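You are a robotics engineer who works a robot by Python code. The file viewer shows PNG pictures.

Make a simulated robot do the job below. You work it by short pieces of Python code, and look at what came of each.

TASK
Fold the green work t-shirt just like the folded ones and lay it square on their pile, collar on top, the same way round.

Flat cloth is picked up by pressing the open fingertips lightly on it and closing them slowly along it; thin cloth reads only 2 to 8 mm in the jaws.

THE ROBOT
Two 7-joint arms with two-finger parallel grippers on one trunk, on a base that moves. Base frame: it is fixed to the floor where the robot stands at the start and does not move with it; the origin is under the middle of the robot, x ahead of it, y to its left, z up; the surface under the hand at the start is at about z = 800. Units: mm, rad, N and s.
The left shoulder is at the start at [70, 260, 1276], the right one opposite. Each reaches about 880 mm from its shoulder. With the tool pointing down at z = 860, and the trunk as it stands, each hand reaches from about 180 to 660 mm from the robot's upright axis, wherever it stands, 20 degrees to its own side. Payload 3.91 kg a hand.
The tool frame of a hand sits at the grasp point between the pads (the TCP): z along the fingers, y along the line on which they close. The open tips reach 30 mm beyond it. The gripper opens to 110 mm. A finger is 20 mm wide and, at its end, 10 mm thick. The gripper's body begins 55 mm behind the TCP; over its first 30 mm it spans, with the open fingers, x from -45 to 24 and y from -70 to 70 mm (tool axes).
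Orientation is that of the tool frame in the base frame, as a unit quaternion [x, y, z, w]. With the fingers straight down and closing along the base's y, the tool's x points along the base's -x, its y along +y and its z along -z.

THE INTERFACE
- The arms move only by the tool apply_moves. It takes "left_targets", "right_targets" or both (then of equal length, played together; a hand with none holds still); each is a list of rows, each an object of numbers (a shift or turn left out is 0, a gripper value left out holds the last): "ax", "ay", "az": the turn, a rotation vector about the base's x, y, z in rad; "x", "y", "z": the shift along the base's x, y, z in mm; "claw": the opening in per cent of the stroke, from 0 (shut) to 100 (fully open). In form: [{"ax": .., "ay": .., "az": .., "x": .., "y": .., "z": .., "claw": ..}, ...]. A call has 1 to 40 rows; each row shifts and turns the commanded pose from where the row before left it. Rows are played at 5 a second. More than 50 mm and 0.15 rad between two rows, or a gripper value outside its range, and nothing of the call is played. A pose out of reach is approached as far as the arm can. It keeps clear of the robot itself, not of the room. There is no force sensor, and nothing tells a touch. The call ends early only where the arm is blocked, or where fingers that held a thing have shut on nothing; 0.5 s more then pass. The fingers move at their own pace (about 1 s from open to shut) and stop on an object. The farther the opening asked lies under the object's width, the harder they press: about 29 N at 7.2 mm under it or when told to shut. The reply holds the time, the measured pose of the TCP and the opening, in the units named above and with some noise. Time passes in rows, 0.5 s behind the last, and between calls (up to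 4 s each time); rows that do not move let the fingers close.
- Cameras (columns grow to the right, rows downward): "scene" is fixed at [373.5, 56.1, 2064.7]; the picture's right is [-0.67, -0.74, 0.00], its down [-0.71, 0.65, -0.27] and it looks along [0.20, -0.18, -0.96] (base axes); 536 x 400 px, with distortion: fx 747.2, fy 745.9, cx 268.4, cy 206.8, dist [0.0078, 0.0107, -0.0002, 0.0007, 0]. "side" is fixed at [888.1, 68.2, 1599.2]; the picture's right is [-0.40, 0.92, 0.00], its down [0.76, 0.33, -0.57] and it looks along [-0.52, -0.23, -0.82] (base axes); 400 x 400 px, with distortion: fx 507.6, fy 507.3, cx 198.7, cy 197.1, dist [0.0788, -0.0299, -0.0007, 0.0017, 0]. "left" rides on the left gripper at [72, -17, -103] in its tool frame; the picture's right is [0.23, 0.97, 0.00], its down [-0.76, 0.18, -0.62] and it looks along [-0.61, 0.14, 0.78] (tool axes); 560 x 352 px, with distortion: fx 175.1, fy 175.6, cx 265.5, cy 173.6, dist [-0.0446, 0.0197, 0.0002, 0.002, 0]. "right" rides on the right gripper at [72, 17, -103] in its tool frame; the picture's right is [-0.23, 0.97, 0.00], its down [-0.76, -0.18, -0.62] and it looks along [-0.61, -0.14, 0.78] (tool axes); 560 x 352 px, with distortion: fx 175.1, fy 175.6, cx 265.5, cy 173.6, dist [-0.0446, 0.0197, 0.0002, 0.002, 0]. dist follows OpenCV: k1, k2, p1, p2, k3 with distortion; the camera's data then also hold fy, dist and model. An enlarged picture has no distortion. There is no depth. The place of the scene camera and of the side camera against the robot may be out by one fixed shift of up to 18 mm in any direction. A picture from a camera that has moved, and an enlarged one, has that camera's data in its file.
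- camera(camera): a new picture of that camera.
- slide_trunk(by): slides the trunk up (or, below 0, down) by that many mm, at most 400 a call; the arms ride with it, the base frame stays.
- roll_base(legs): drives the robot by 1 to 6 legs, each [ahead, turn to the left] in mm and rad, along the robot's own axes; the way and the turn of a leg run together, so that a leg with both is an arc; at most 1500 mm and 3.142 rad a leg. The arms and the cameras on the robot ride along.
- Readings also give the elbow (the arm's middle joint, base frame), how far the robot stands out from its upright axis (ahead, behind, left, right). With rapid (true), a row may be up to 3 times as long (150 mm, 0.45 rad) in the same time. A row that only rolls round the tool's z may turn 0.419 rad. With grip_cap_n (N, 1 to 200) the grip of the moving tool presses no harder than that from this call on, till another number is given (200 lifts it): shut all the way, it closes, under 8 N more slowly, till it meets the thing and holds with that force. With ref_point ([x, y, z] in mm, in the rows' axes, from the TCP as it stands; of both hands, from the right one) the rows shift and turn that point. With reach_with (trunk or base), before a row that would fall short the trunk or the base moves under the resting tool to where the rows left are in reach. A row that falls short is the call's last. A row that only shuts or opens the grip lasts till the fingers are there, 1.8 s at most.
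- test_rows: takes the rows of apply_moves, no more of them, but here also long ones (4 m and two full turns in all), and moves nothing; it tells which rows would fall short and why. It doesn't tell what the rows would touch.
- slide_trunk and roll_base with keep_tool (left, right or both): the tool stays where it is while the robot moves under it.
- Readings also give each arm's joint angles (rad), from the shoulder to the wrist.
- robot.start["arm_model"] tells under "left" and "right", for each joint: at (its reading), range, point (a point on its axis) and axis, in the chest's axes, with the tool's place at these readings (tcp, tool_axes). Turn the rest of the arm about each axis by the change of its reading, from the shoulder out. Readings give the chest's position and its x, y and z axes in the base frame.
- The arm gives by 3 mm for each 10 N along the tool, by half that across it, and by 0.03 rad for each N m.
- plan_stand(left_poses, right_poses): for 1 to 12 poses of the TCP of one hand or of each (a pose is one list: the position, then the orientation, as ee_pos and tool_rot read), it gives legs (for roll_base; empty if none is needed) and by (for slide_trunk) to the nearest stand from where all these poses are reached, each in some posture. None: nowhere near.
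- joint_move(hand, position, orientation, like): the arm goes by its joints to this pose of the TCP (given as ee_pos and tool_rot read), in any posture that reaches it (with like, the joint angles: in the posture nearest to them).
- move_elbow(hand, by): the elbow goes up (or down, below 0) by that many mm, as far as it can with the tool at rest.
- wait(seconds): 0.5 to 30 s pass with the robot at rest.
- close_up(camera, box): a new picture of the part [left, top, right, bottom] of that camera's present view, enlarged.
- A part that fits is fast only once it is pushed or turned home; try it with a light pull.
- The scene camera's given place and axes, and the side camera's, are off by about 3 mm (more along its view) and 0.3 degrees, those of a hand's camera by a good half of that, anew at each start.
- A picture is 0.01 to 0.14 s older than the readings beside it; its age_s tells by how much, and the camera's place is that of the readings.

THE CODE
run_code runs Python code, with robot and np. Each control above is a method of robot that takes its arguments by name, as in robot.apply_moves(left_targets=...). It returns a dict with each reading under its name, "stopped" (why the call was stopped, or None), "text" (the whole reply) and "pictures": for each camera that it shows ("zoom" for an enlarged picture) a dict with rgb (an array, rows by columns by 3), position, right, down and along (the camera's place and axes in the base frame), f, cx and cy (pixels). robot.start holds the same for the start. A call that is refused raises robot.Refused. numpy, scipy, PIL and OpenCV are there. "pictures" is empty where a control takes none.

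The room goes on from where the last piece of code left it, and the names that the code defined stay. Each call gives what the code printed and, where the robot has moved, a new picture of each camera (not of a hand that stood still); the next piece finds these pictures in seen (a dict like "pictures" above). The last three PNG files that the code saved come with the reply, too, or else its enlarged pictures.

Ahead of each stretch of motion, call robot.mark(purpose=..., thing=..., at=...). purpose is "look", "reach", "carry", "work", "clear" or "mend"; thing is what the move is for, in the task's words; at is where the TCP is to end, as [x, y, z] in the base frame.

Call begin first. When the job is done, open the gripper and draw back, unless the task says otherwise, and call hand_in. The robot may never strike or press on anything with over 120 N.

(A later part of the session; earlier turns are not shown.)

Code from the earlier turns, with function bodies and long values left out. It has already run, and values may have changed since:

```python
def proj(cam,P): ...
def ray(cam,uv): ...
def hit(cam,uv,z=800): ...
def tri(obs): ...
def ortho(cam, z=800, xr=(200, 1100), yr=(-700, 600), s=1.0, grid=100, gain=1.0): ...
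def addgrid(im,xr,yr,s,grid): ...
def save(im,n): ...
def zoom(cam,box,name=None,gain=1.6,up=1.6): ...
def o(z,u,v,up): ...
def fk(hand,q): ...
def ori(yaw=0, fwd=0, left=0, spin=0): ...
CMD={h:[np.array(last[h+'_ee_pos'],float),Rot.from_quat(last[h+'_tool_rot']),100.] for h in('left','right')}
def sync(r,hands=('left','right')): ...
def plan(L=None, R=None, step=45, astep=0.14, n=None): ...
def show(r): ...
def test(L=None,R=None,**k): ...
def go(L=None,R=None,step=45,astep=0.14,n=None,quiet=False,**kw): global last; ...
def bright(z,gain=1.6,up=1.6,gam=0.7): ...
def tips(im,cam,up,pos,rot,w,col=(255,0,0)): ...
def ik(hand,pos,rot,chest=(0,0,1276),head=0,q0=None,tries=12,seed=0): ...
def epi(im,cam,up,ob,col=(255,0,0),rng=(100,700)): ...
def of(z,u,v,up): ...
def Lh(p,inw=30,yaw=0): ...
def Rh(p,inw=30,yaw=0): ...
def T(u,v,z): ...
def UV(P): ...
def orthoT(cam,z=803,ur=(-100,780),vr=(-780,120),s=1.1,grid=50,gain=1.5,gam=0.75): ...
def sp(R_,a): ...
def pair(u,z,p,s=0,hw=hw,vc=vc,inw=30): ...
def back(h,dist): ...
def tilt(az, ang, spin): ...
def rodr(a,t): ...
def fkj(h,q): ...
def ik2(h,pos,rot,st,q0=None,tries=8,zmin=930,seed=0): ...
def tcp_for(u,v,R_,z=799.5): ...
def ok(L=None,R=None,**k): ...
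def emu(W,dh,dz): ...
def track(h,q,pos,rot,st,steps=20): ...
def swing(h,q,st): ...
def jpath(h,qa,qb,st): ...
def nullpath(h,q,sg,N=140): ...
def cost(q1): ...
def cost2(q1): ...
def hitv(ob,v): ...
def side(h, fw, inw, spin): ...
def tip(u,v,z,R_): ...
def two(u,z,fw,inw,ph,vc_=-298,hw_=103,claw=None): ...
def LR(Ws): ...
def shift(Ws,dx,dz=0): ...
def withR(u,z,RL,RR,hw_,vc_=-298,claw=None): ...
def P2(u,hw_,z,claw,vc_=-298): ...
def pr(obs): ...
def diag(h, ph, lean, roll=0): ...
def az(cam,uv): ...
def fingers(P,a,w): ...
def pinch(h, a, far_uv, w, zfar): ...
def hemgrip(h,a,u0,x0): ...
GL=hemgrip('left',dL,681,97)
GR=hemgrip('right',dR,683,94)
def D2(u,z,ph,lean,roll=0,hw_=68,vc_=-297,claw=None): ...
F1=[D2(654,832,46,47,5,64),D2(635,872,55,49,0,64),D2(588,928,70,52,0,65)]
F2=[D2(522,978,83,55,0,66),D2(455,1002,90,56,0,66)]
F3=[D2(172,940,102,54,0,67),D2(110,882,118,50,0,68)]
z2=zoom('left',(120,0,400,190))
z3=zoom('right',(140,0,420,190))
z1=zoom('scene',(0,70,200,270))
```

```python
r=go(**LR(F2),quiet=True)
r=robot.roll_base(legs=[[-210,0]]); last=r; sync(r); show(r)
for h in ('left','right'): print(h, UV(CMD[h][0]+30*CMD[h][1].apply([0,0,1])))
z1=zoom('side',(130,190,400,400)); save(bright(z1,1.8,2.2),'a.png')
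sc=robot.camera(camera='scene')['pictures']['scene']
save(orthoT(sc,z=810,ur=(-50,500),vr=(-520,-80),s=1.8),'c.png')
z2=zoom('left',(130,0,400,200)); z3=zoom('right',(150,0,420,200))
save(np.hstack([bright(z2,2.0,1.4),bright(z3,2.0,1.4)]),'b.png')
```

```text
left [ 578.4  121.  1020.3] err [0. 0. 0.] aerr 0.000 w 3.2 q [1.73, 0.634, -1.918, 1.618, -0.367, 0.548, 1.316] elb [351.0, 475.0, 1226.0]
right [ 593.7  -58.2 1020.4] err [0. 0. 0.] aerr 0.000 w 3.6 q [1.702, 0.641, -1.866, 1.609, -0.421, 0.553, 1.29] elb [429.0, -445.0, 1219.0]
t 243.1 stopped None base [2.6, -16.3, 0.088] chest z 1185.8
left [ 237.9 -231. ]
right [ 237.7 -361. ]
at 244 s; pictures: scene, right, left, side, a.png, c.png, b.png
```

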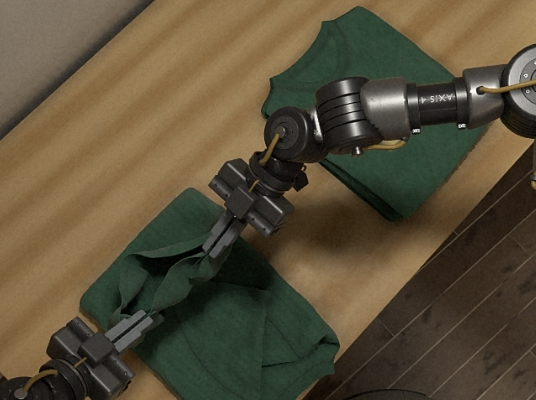

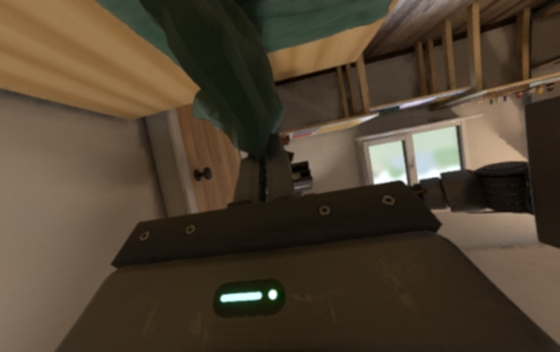

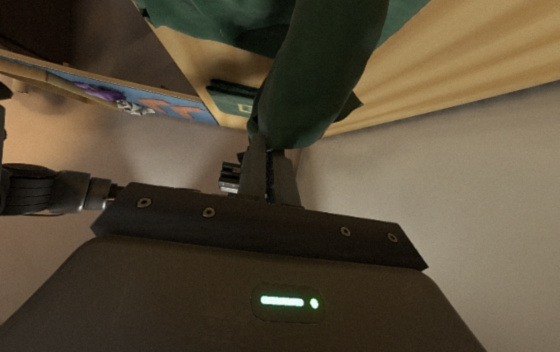

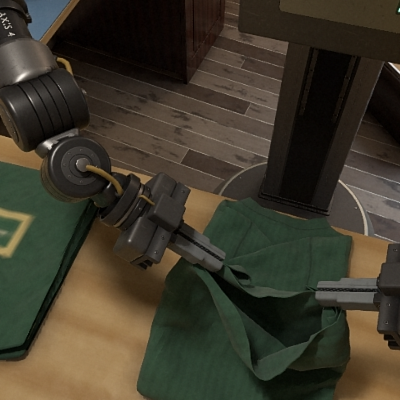

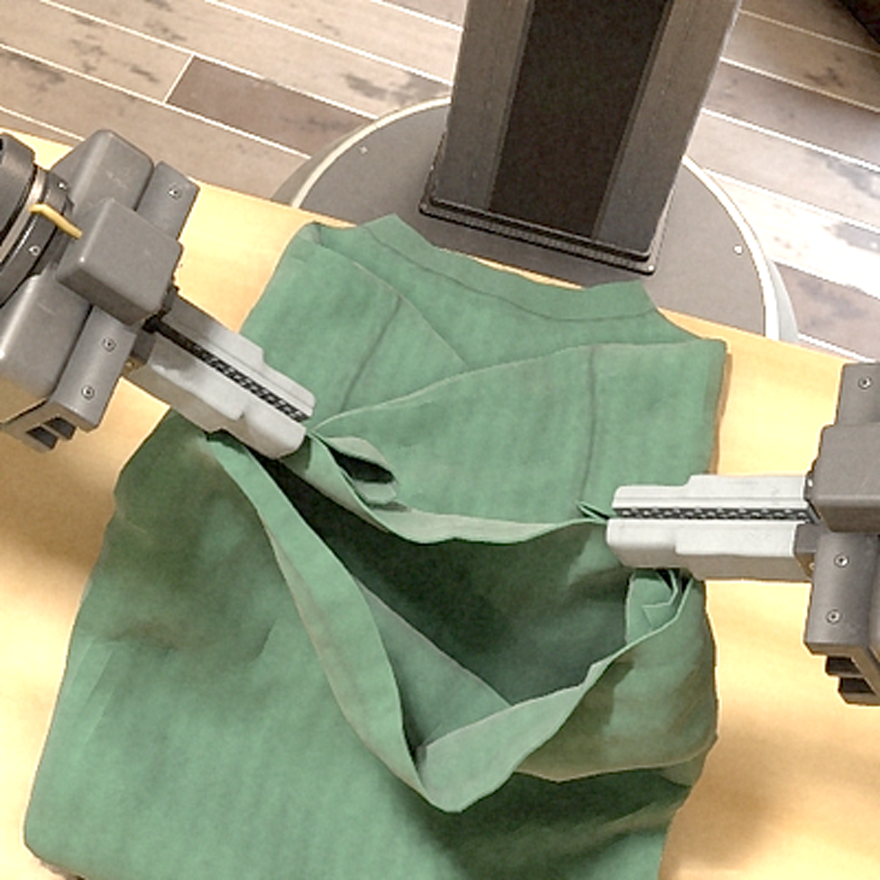

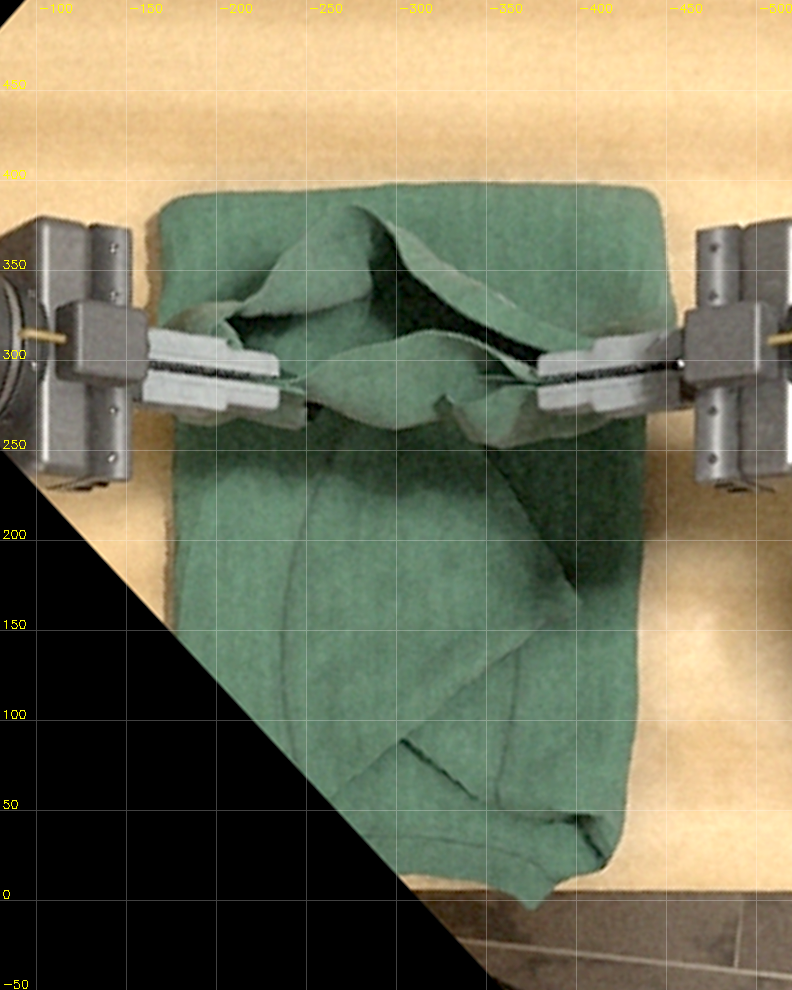

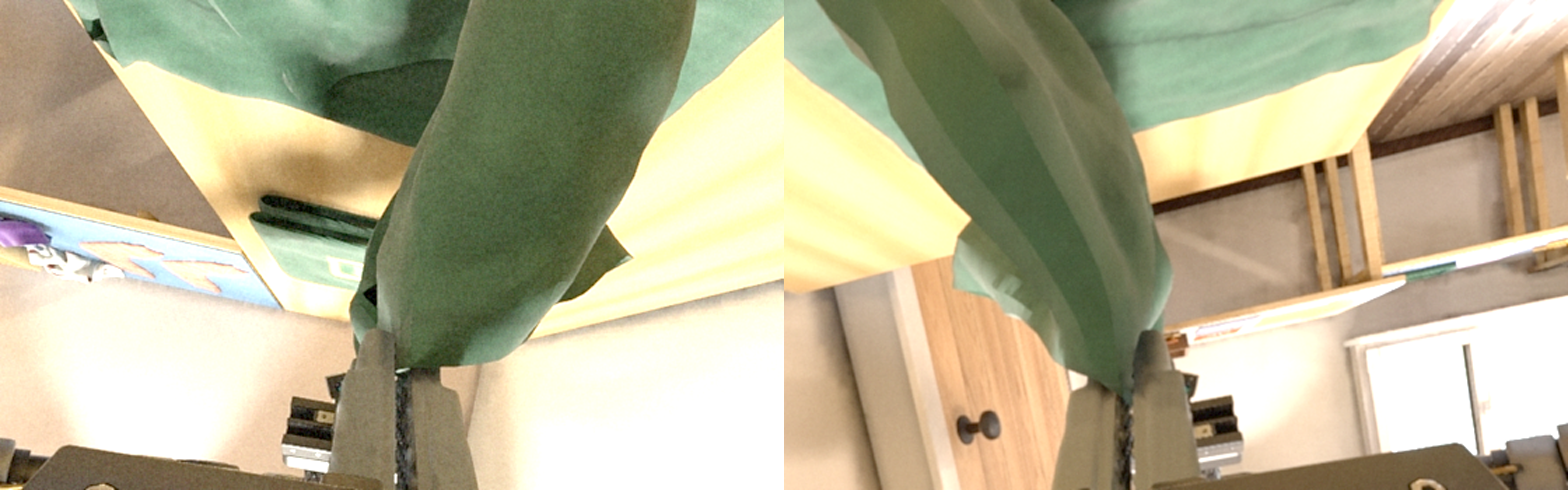

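```python
F3=[D2(165,945,102,54,0,68),D2(100,885,118,50,0,70)]
if ok(**LR(F3)):
    r=go(**LR(F3))
z1=zoom('side',(130,150,400,400)); save(bright(z1,1.8,2.2),'a.png')
sc=robot.camera(camera='scene')['pictures']['scene']
save(orthoT(sc,z=815,ur=(-50,500),vr=(-520,-80),s=1.8),'c.png')
z2=zoom('left',(130,0,400,200)); z3=zoom('right',(150,0,420,200))
save(np.hstack([bright(z2,2.0,1.4),bright(z3,2.0,1.4)]),'b.png')
```

```text
left [452.9 109.6 903.4] err [ 0.9  0.1 -0.9] aerr 0.001 w 3.2 q [1.66, 0.553, -2.117, 1.756, -0.422, 0.62, 0.901] elb [370.0, 452.0, 1201.0]
right [468.3 -70.1 903.6] err [ 0.8  0.3 -0.7] aerr 0.002 w 3.4 q [1.632, 0.572, -2.063, 1.751, -0.485, 0.621, 0.867] elb [441.0, -424.0, 1193.0]
t 245.7 stopped None base [2.7, -16.3, 0.088] chest z 1186.7
at 247 s; pictures: scene, right, left, side, a.png, c.png, b.png
```

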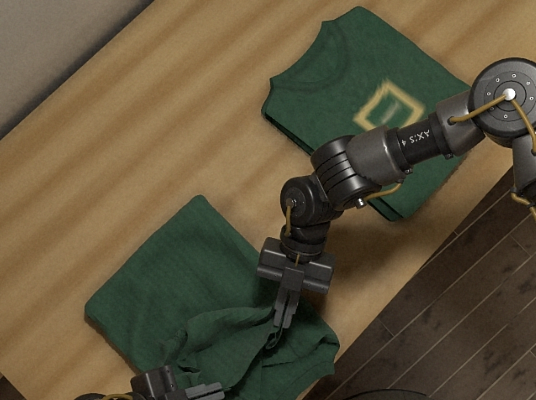

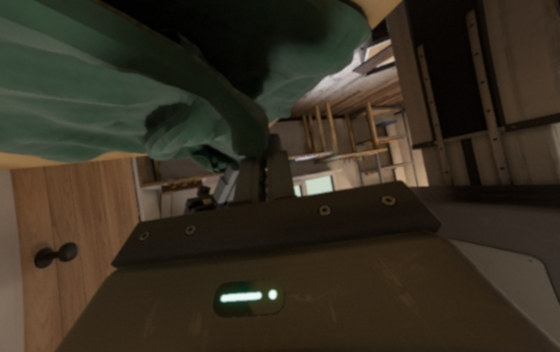

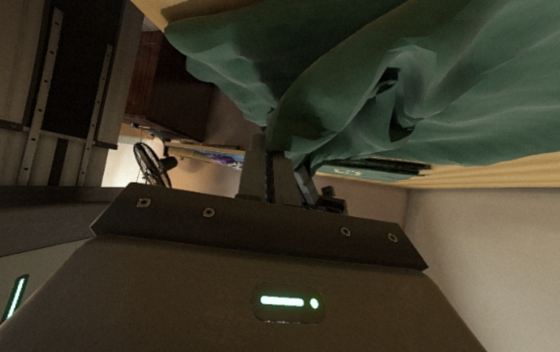

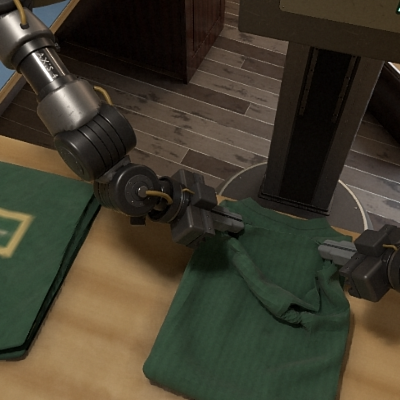

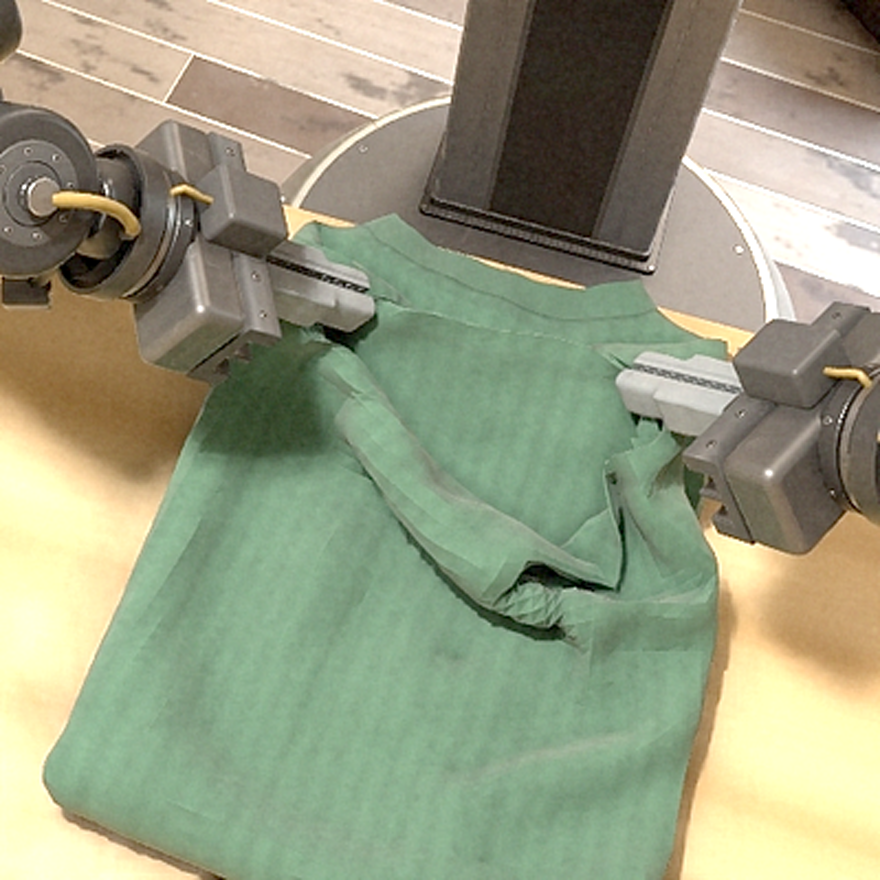

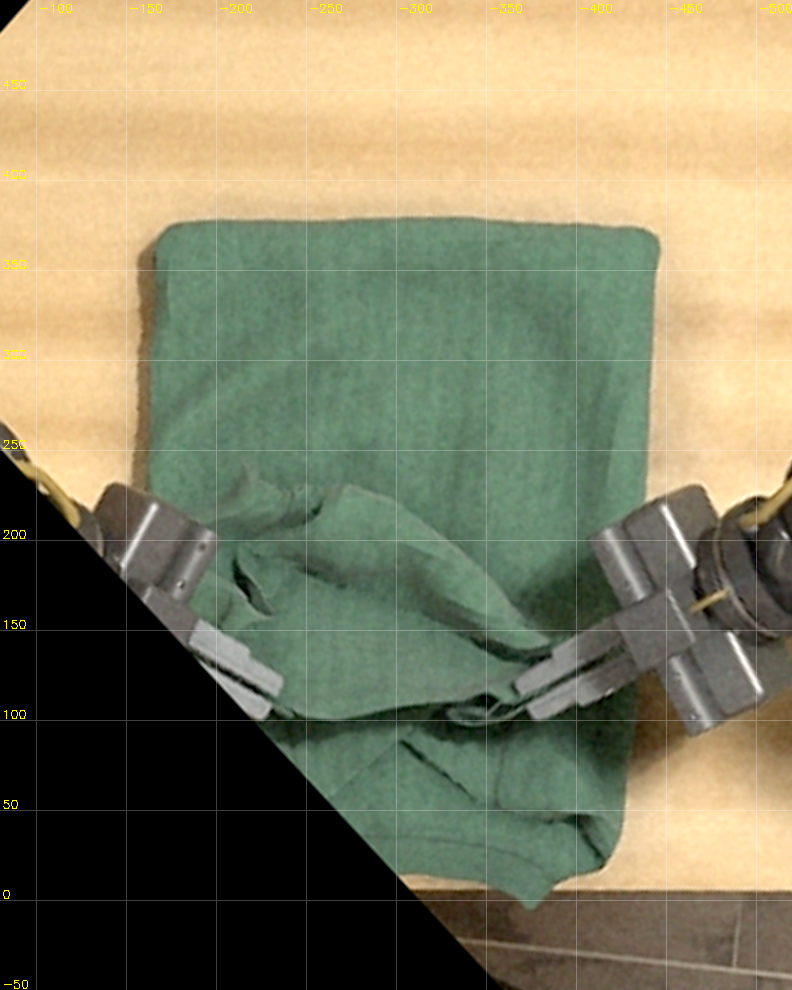

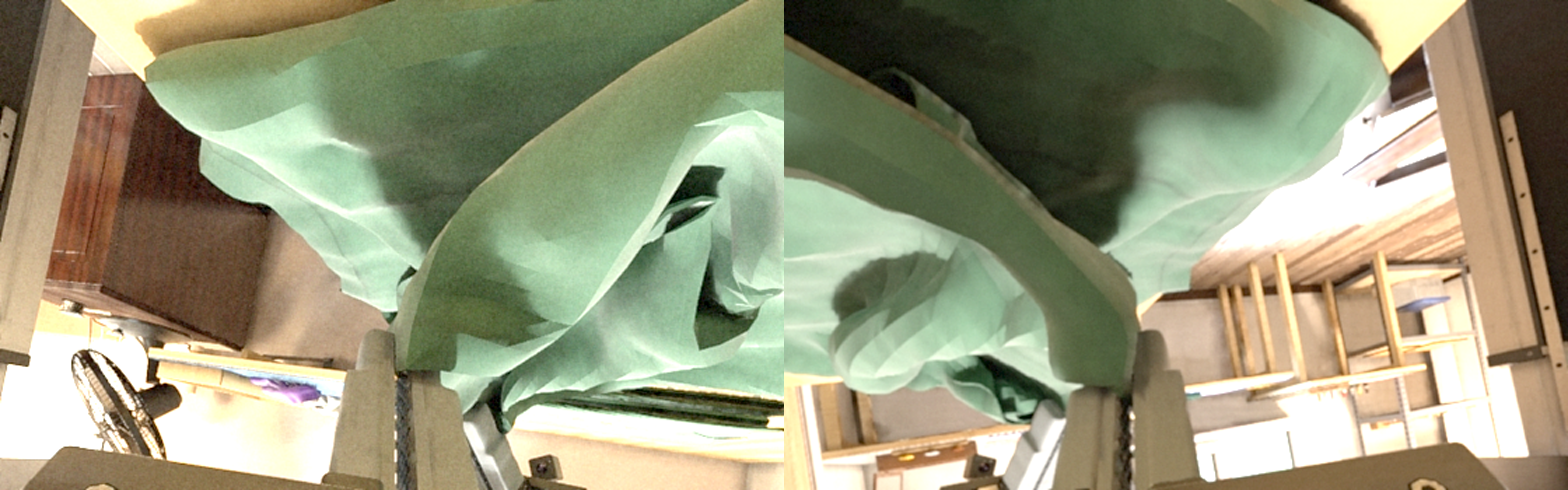

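```python
F4=[D2(68,848,128,46,0,71),D2(47,823,134,42,0,72)]
if ok(**LR(F4)):
    r=go(**LR(F4),n=[2,3])
z1=zoom('side',(130,150,400,400)); save(bright(z1,1.8,2.2),'a.png')
sc=robot.camera(camera='scene')['pictures']['scene']
save(orthoT(sc,z=815,ur=(-50,500),vr=(-520,-80),s=1.8),'c.png')
z2=zoom('left',(130,0,400,200)); z3=zoom('right',(150,0,420,200))
save(np.hstack([bright(z2,2.0,1.4),bright(z3,2.0,1.4)]),'b.png')
```

```text
left [404.  101.1 845.7] err [ 1.3 -0.3  0.4] aerr 0.004 w 3.4 q [1.63, 0.41, -2.196, 1.777, -0.543, 0.543, 0.67] elb [395.0, 405.0, 1191.0]
right [418.9 -71.1 844.9] err [ 1.4 -0.3 -0.4] aerr 0.003 w 3.6 q [1.632, 0.419, -2.206, 1.775, -0.536, 0.552, 0.663] elb [460.0, -371.0, 1191.0]
t 252.9 stopped None base [2.7, -16.3, 0.088] chest z 1187.8
at 254 s; pictures: scene, right, left, side, a.png, c.png, b.png
```

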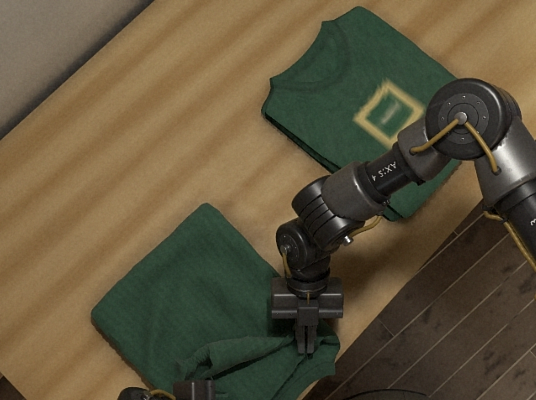

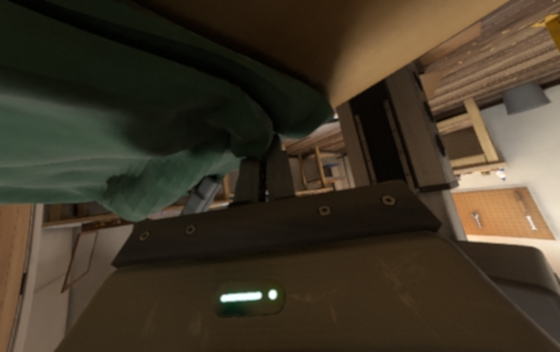

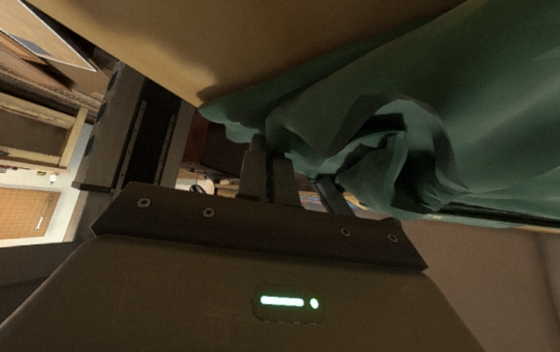

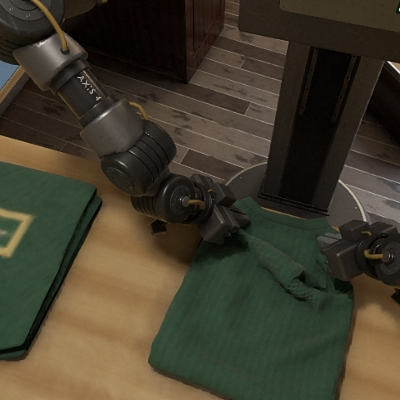

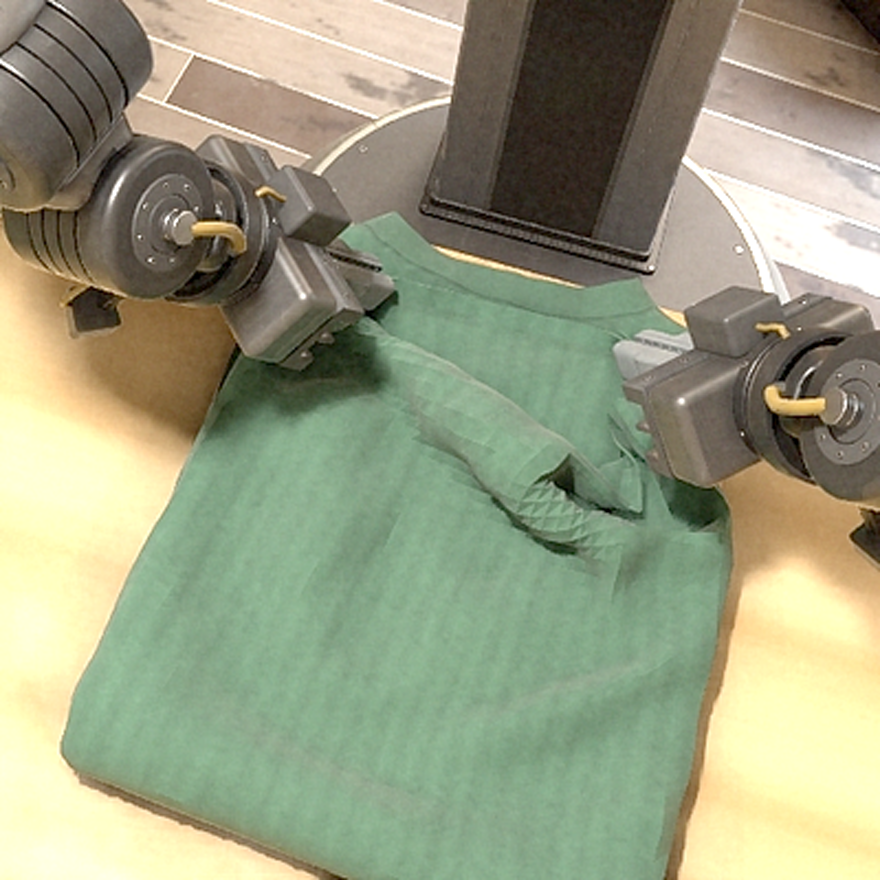

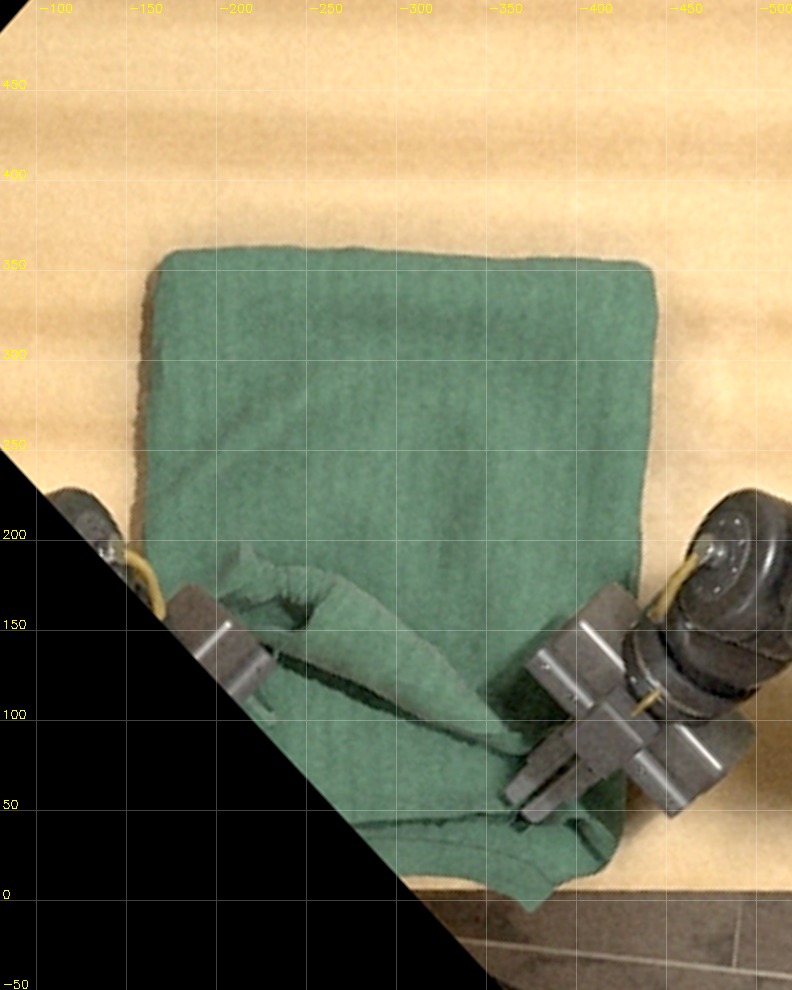

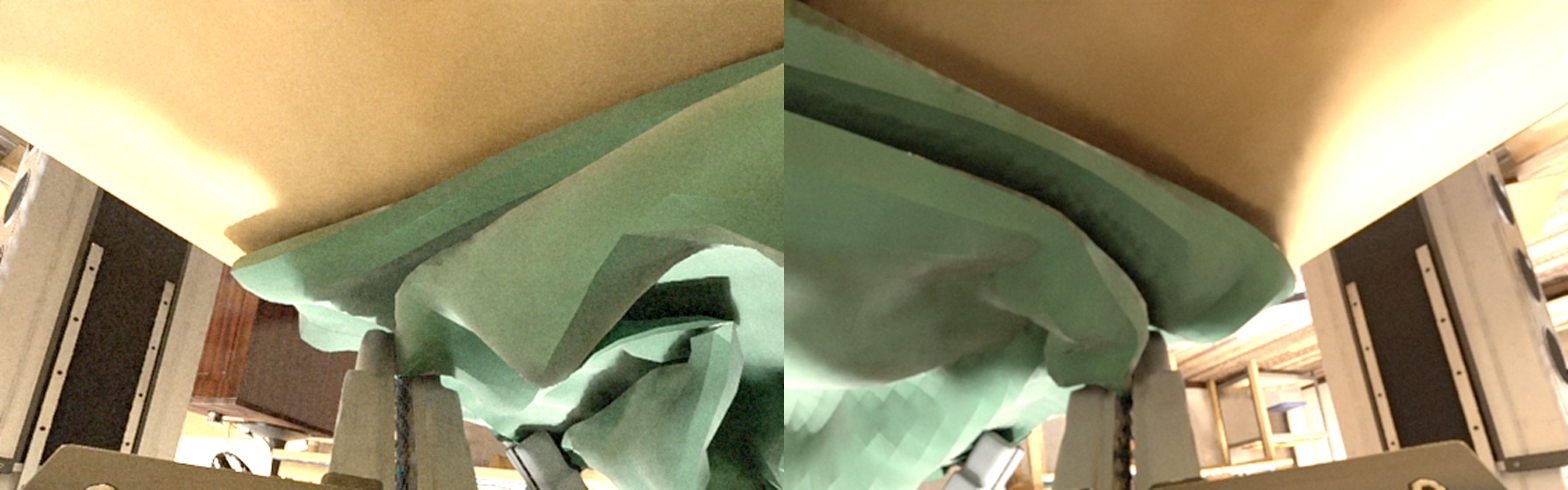

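```python
F5=[D2(45,823,134,42,0,74,claw=22),D2(52,850,128,42,0,88,claw=28),D2(85,893,100,36,0,140,claw=34)]
robot.mark(purpose='clear',thing='green work t-shirt (let go of the hem)',at=[float(x) for x in F5[-1][0][0]])
if ok(**LR(F5)):
    r=go(**LR(F5),n=[3,2,0])
zs=zoom('side',(190,180,380,370)); save(bright(zs,1.8,2.6),'a.png')
zc=zoom('scene',(140,270,350,400)); save(bright(zc,1.8,2.2),'c.png')
zl=zoom('left',(170,0,400,170)); zr=zoom('right',(150,0,380,170))
save(np.hstack([bright(zl,2.0,1.4),bright(zr,2.0,1.4)]),'b.png')
```

```text
left [425.2 174.5 917. ] err [ 1.5  0.1 -0.3] aerr 0.003 w 37.0 q [1.792, 0.756, -2.124, 2.08, -0.574, 0.229, 1.148] elb [318.0, 512.0, 1234.0]
right [ 450.9 -139.1  917.1] err [ 0.3  0.1 -0.2] aerr 0.004 w 37.2 q [1.801, 0.763, -2.14, 2.084, -0.569, 0.234, 1.143] elb [401.0, -488.0, 1236.0]
t 258.1 stopped None base [2.7, -16.3, 0.088] chest z 1185.1
at 258 s; pictures: scene, right, left, side, a.png, c.png, b.png
```

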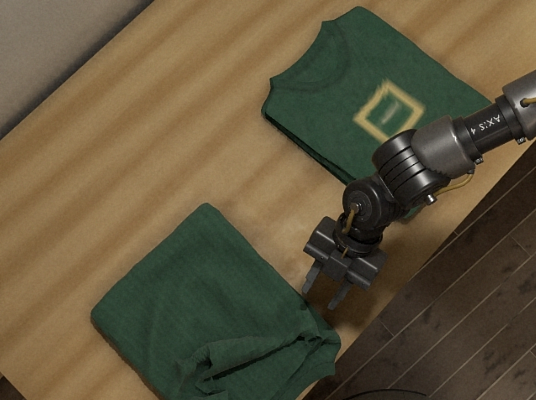

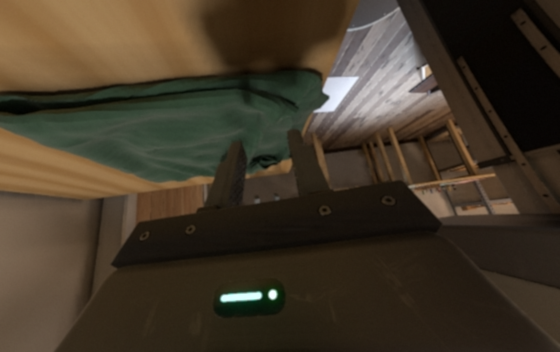

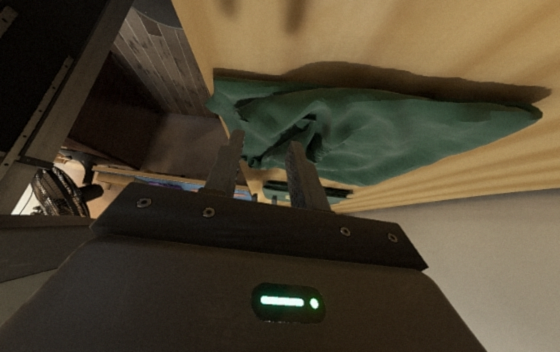

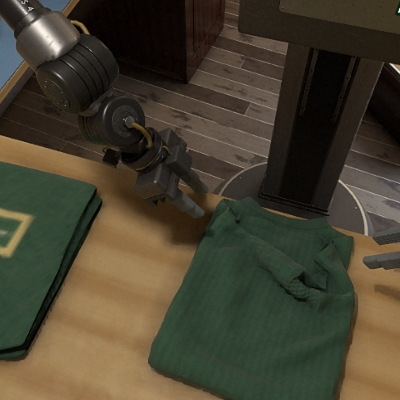

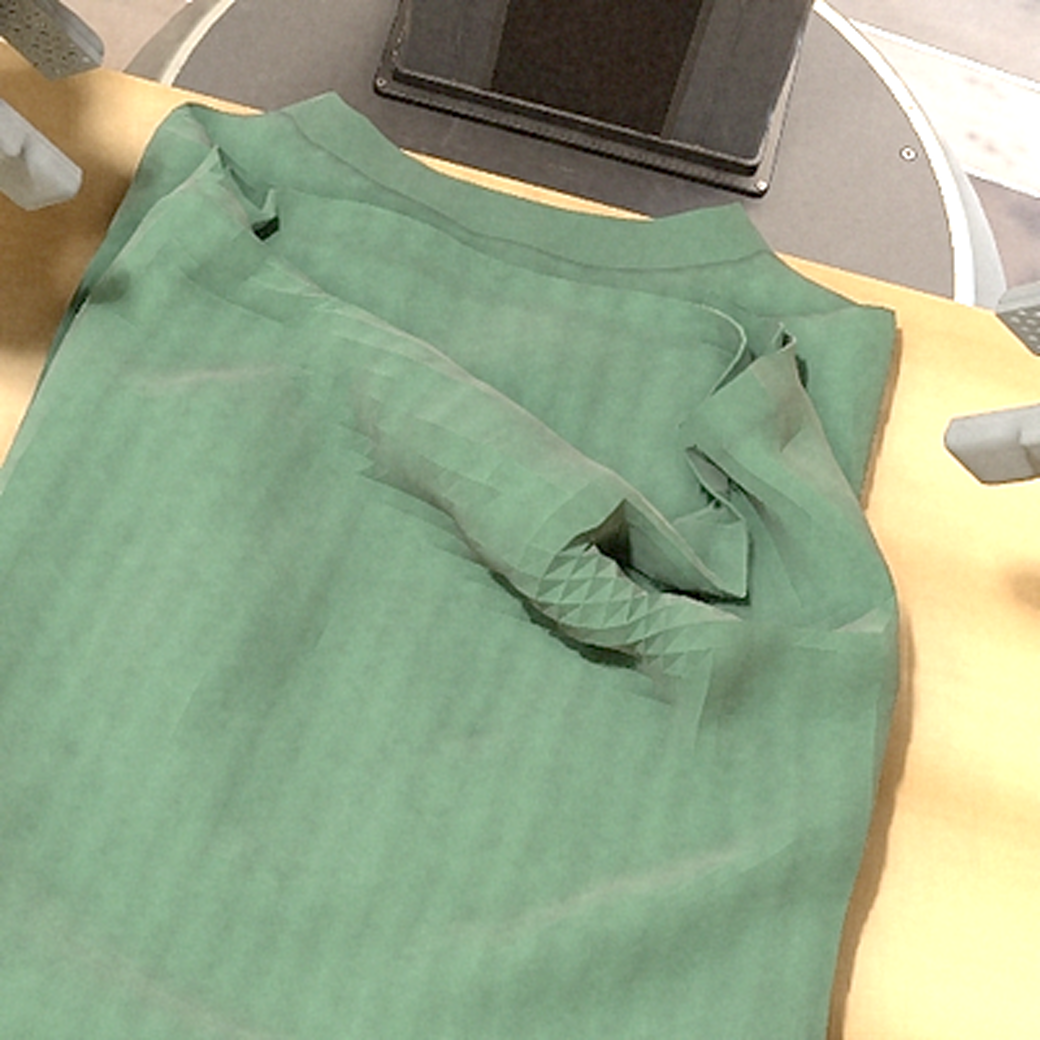

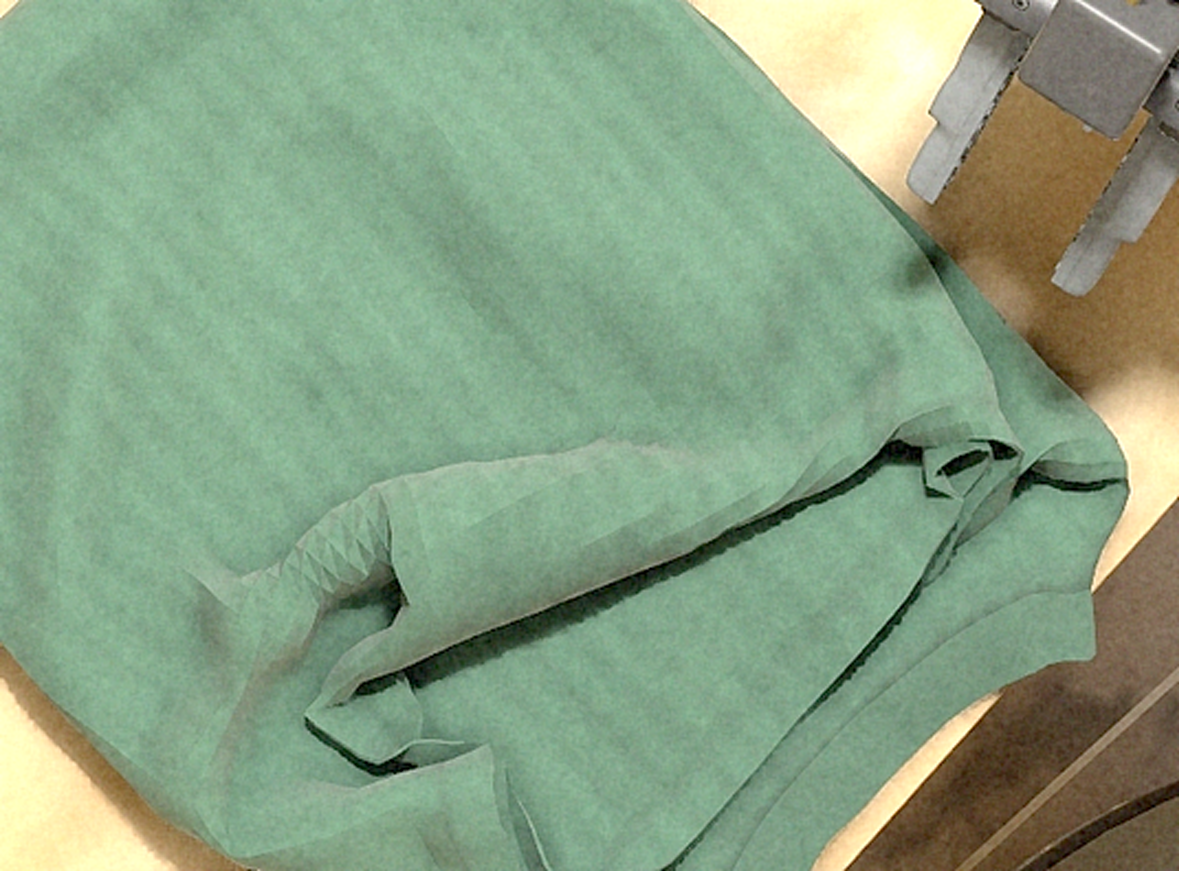

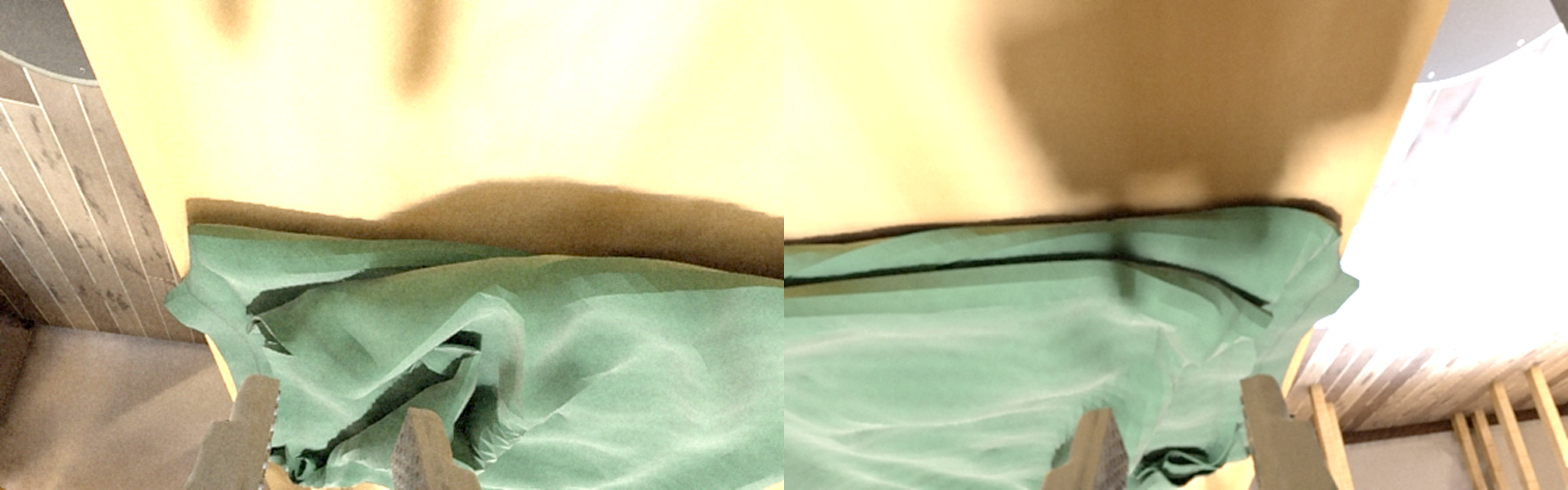

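```python
def pr2(obs):
    P,e=tri(obs); print(UV(P),round(P[2],1),e); return P
print('A');pr2([o(zs,746,598,2.6),o(zc,305,718,2.2)])
print('B');pr2([o(zs,625,500,2.6),o(zc,408,602,2.2)])
print('C');pr2([o(zs,690,448,2.6),o(zc,490,745,2.2)])
print('C2');pr2([o(zs,745,515,2.6),o(zc,378,765,2.2)])
print('D');pr2([o(zs,268,237,2.6),o(zc,925,450,2.2)])
print('D2');pr2([o(zs,270,190,2.6),o(zc,955,500,2.2)])
print('D3');pr2([o(zs,216,148,2.6),o(zc,1020,450,2.2)])
print('collar pt R');pr2([o(zs,333,93,2.6),o(zc,1093,657,2.2)])
s1=zoom('side',(300,222,365,300)); s2=zoom('side',(205,190,270,255))
c1=zoom('scene',(270,320,340,390)); c2=zoom('scene',(175,350,255,400))
l1=zoom('left',(215,70,335,150)); r1=zoom('right',(220,65,330,145))
save(np.hstack([bright(s1,1.8,1.8),bright(s2,1.8,1.8)]),'a.png')
save(np.vstack([bright(c1,1.9,1.6),bright(c2,1.9,1.6)]),'b.png')
save(np.vstack([bright(l1,2.1,1.8),bright(r1,2.1,1.8)]),'c.png')
print(s1['rgb'].shape,c1['rgb'].shape,c2['rgb'].shape,l1['rgb'].shape)
```

```text
A
[ 147.6 -203.5] 830.4 [2.8, 2.8]
B
[ 145.3 -246.6] 863.5 [3.3, 3.3]
C
[ 103.7 -231.6] 830.7 [5.4, 5.4]
C2
[ 122.8 -208.8] 834.0 [2.5, 2.5]
D
[  68.3 -377.5] 823.9 [6.7, 6.7]
D2
[  52.1 -377.1] 825.7 [2.1, 2.1]
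D3
[  47.7 -398.5] 834.5 [3.3, 3.3]
collar pt R
[  -7.6 -371.7] 802.8 [3.6, 3.6]
(400, 400, 3) (396, 536, 3) (396, 536, 3) (350, 560, 3)
at 258 s; pictures: a.png, b.png, c.png
```

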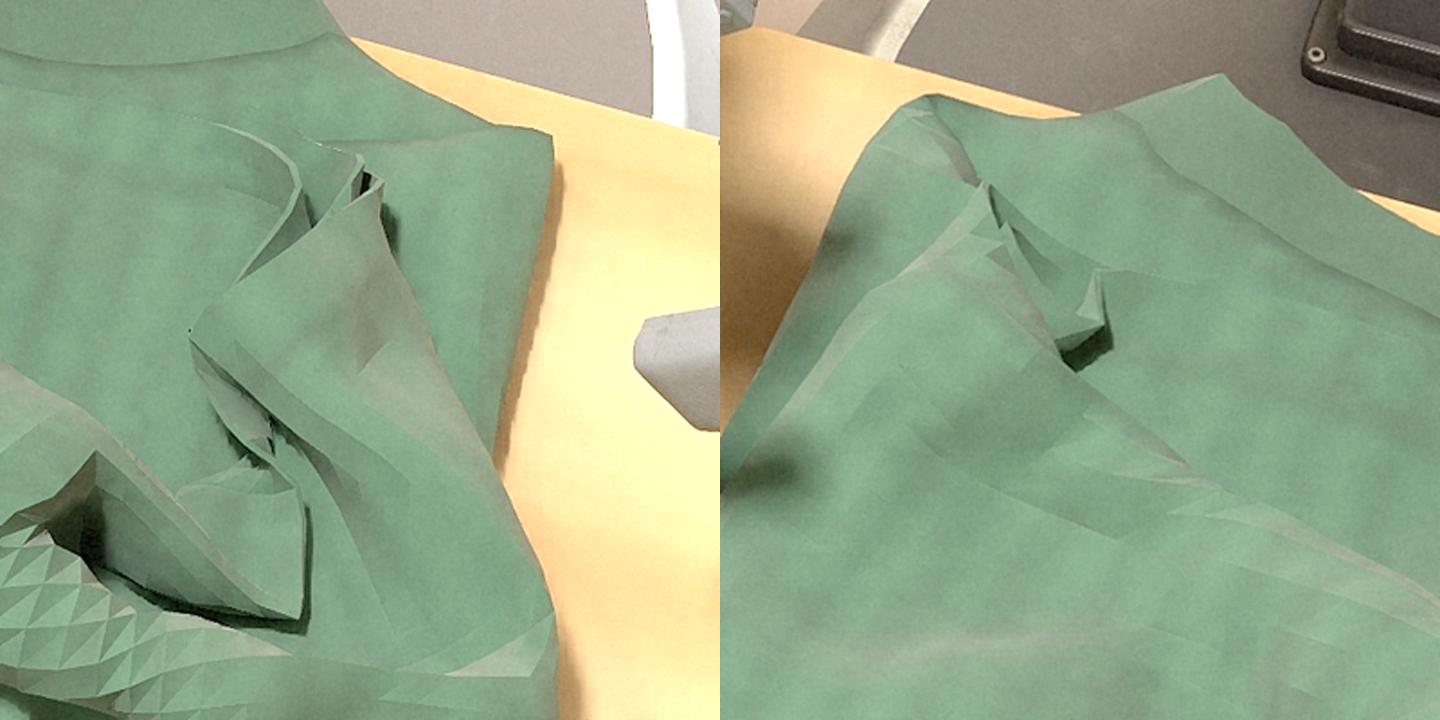

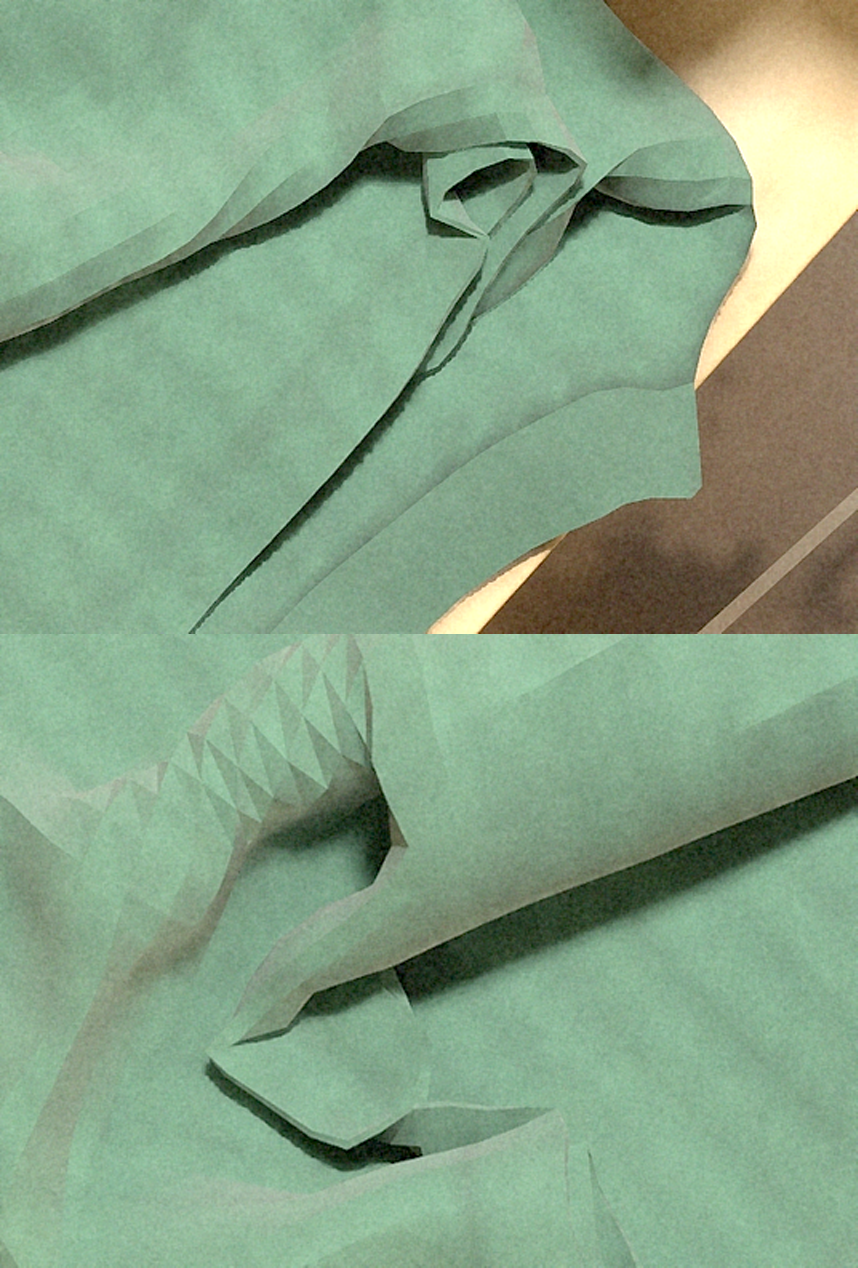

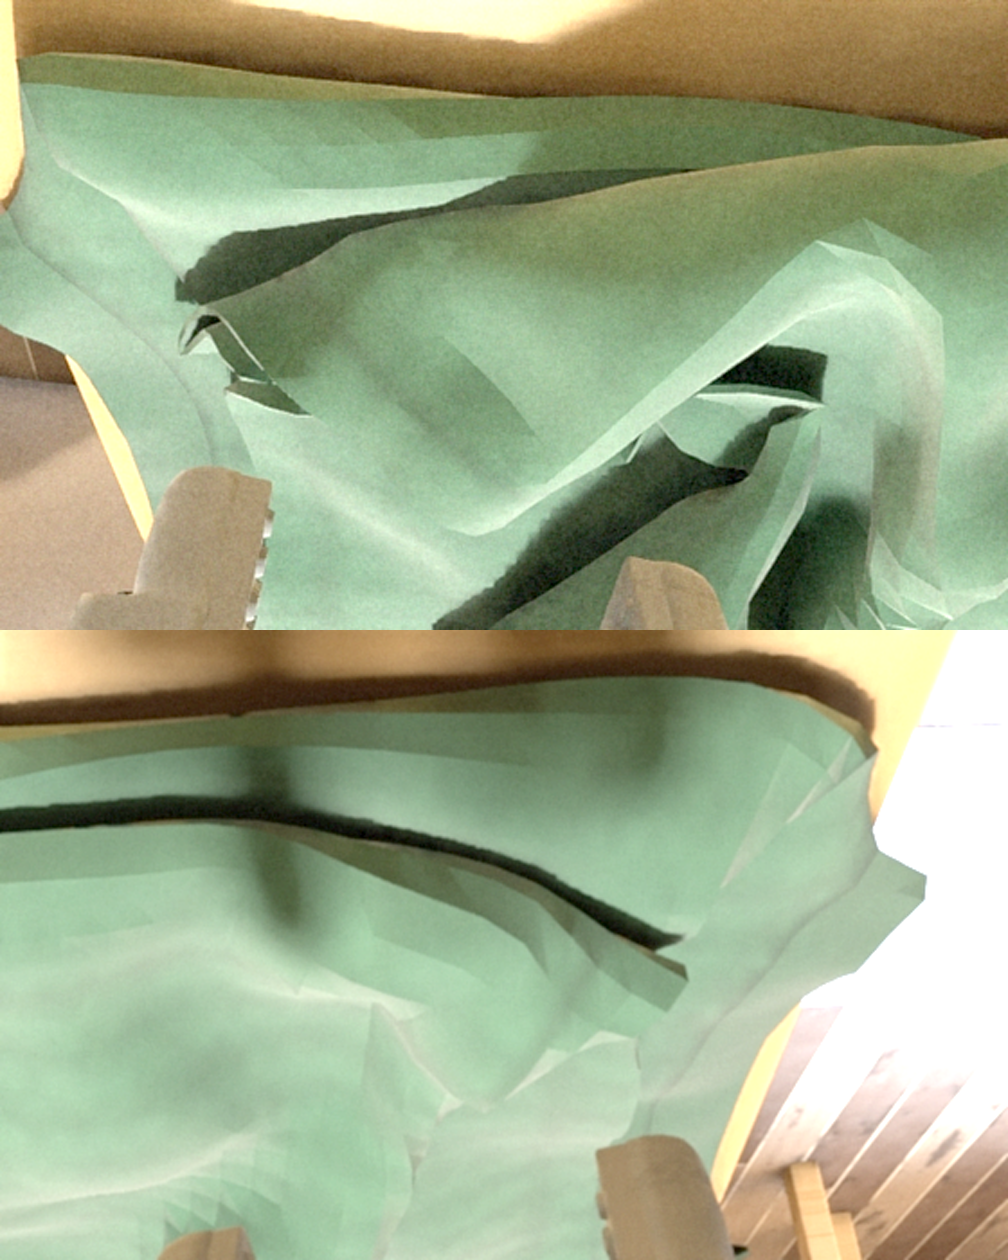

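```python
print('C');pr2([o(s1,190,330,1.8),o(l1,445,528,1.8)]); pr2([o(s1,190,330,1.8),o(c2,566,1112-634,1.6)])
print('foldcorner L');pr2([o(s1,383,180,1.8),o(l1,203,305,1.8)])
print('A');pr2([o(s1,303,620,1.8),o(l1,822,405,1.8)]); pr2([o(s1,303,620,1.8),o(c2,208,1055-634,1.6)]); pr2([o(l1,822,405,1.8),o(c2,208,1055-634,1.6)])
print('C2');pr2([o(s1,305,490,1.8),o(l1,700,395,1.8)]); pr2([o(s1,305,490,1.8),o(c2,350,1148-634,1.6)])
print('flap corner L');pr2([o(s1,362,155,1.8),o(l1,182,350,1.8)])
print('back hem curl');pr2([o(s1,300,180,1.8),o(l1,228,390,1.8)])
print('R wrap');pr2([o(s2,985-720,183,1.8),o(c1,585,165,1.6)]); pr2([o(r1,685,1005-630,1.8),o(c1,585,165,1.6)]); pr2([o(r1,685,1005-630,1.8),o(s2,985-720,183,1.8)])
print('R curl');pr2([o(s2,1100-720,270,1.8),o(c1,485,238,1.6)]); pr2([o(s2,1103-720,322,1.8),o(c1,430,212,1.6)])
print('R hem');pr2([o(s2,1045-720,335,1.8),o(c1,380,135,1.6)])
im=bright(l1,2.1,1.8)
for p,c in (((190,330),(255,0,0)),((272,420),(255,255,0)),((305,490),(0,0,255))): epi(im,l1,1.8,o(s1,*p,1.8),c,(700,1100))
im2=bright(r1,2.1,1.8)
for p,c in (((585,165),(255,0,0)),((380,135),(255,255,0)),((485,238),(0,0,255)),((200,245),(255,0,255))): epi(im2,r1,1.8,o(c1,*p,1.6),c,(1150,1300))
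save(np.vstack([im,im2]),'c.png')
```

```text
C
[  91.7 -232.8] 839.4 [10.0, 10.0]
[ 102.4 -234.4] 838.9 [3.4, 3.4]
foldcorner L
[  45.8 -202.3] 824.9 [5.0, 5.0]
A
[ 143.7 -201.8] 830.0 [4.1, 4.1]
[ 148.1 -203.6] 831.2 [3.5, 3.5]
[ 144.7 -207.6] 828.8 [3.3, 3.3]
C2
[ 122.3 -204.9] 830.9 [0.9, 0.9]
[ 123.  -208.2] 831.2 [3.7, 3.7]
flap corner L
[  43.4 -207.4] 829.5 [6.0, 6.0]
back hem curl
[  50.5 -217.6] 828.6 [7.3, 7.3]
R wrap
[  46.2 -398.6] 833.2 [3.3, 3.3]
[  43.4 -401.7] 841.4 [2.9, 2.9]
[  41.8 -395.1] 833.8 [4.2, 4.2]
R curl
[  51.  -377.3] 824.6 [3.5, 3.5]
[  61.4 -373.9] 826.1 [3.5, 3.5]
R hem
[  76.7 -378.2] 842.2 [1.5, 1.5]
at 258 s; pictures: c.png
```

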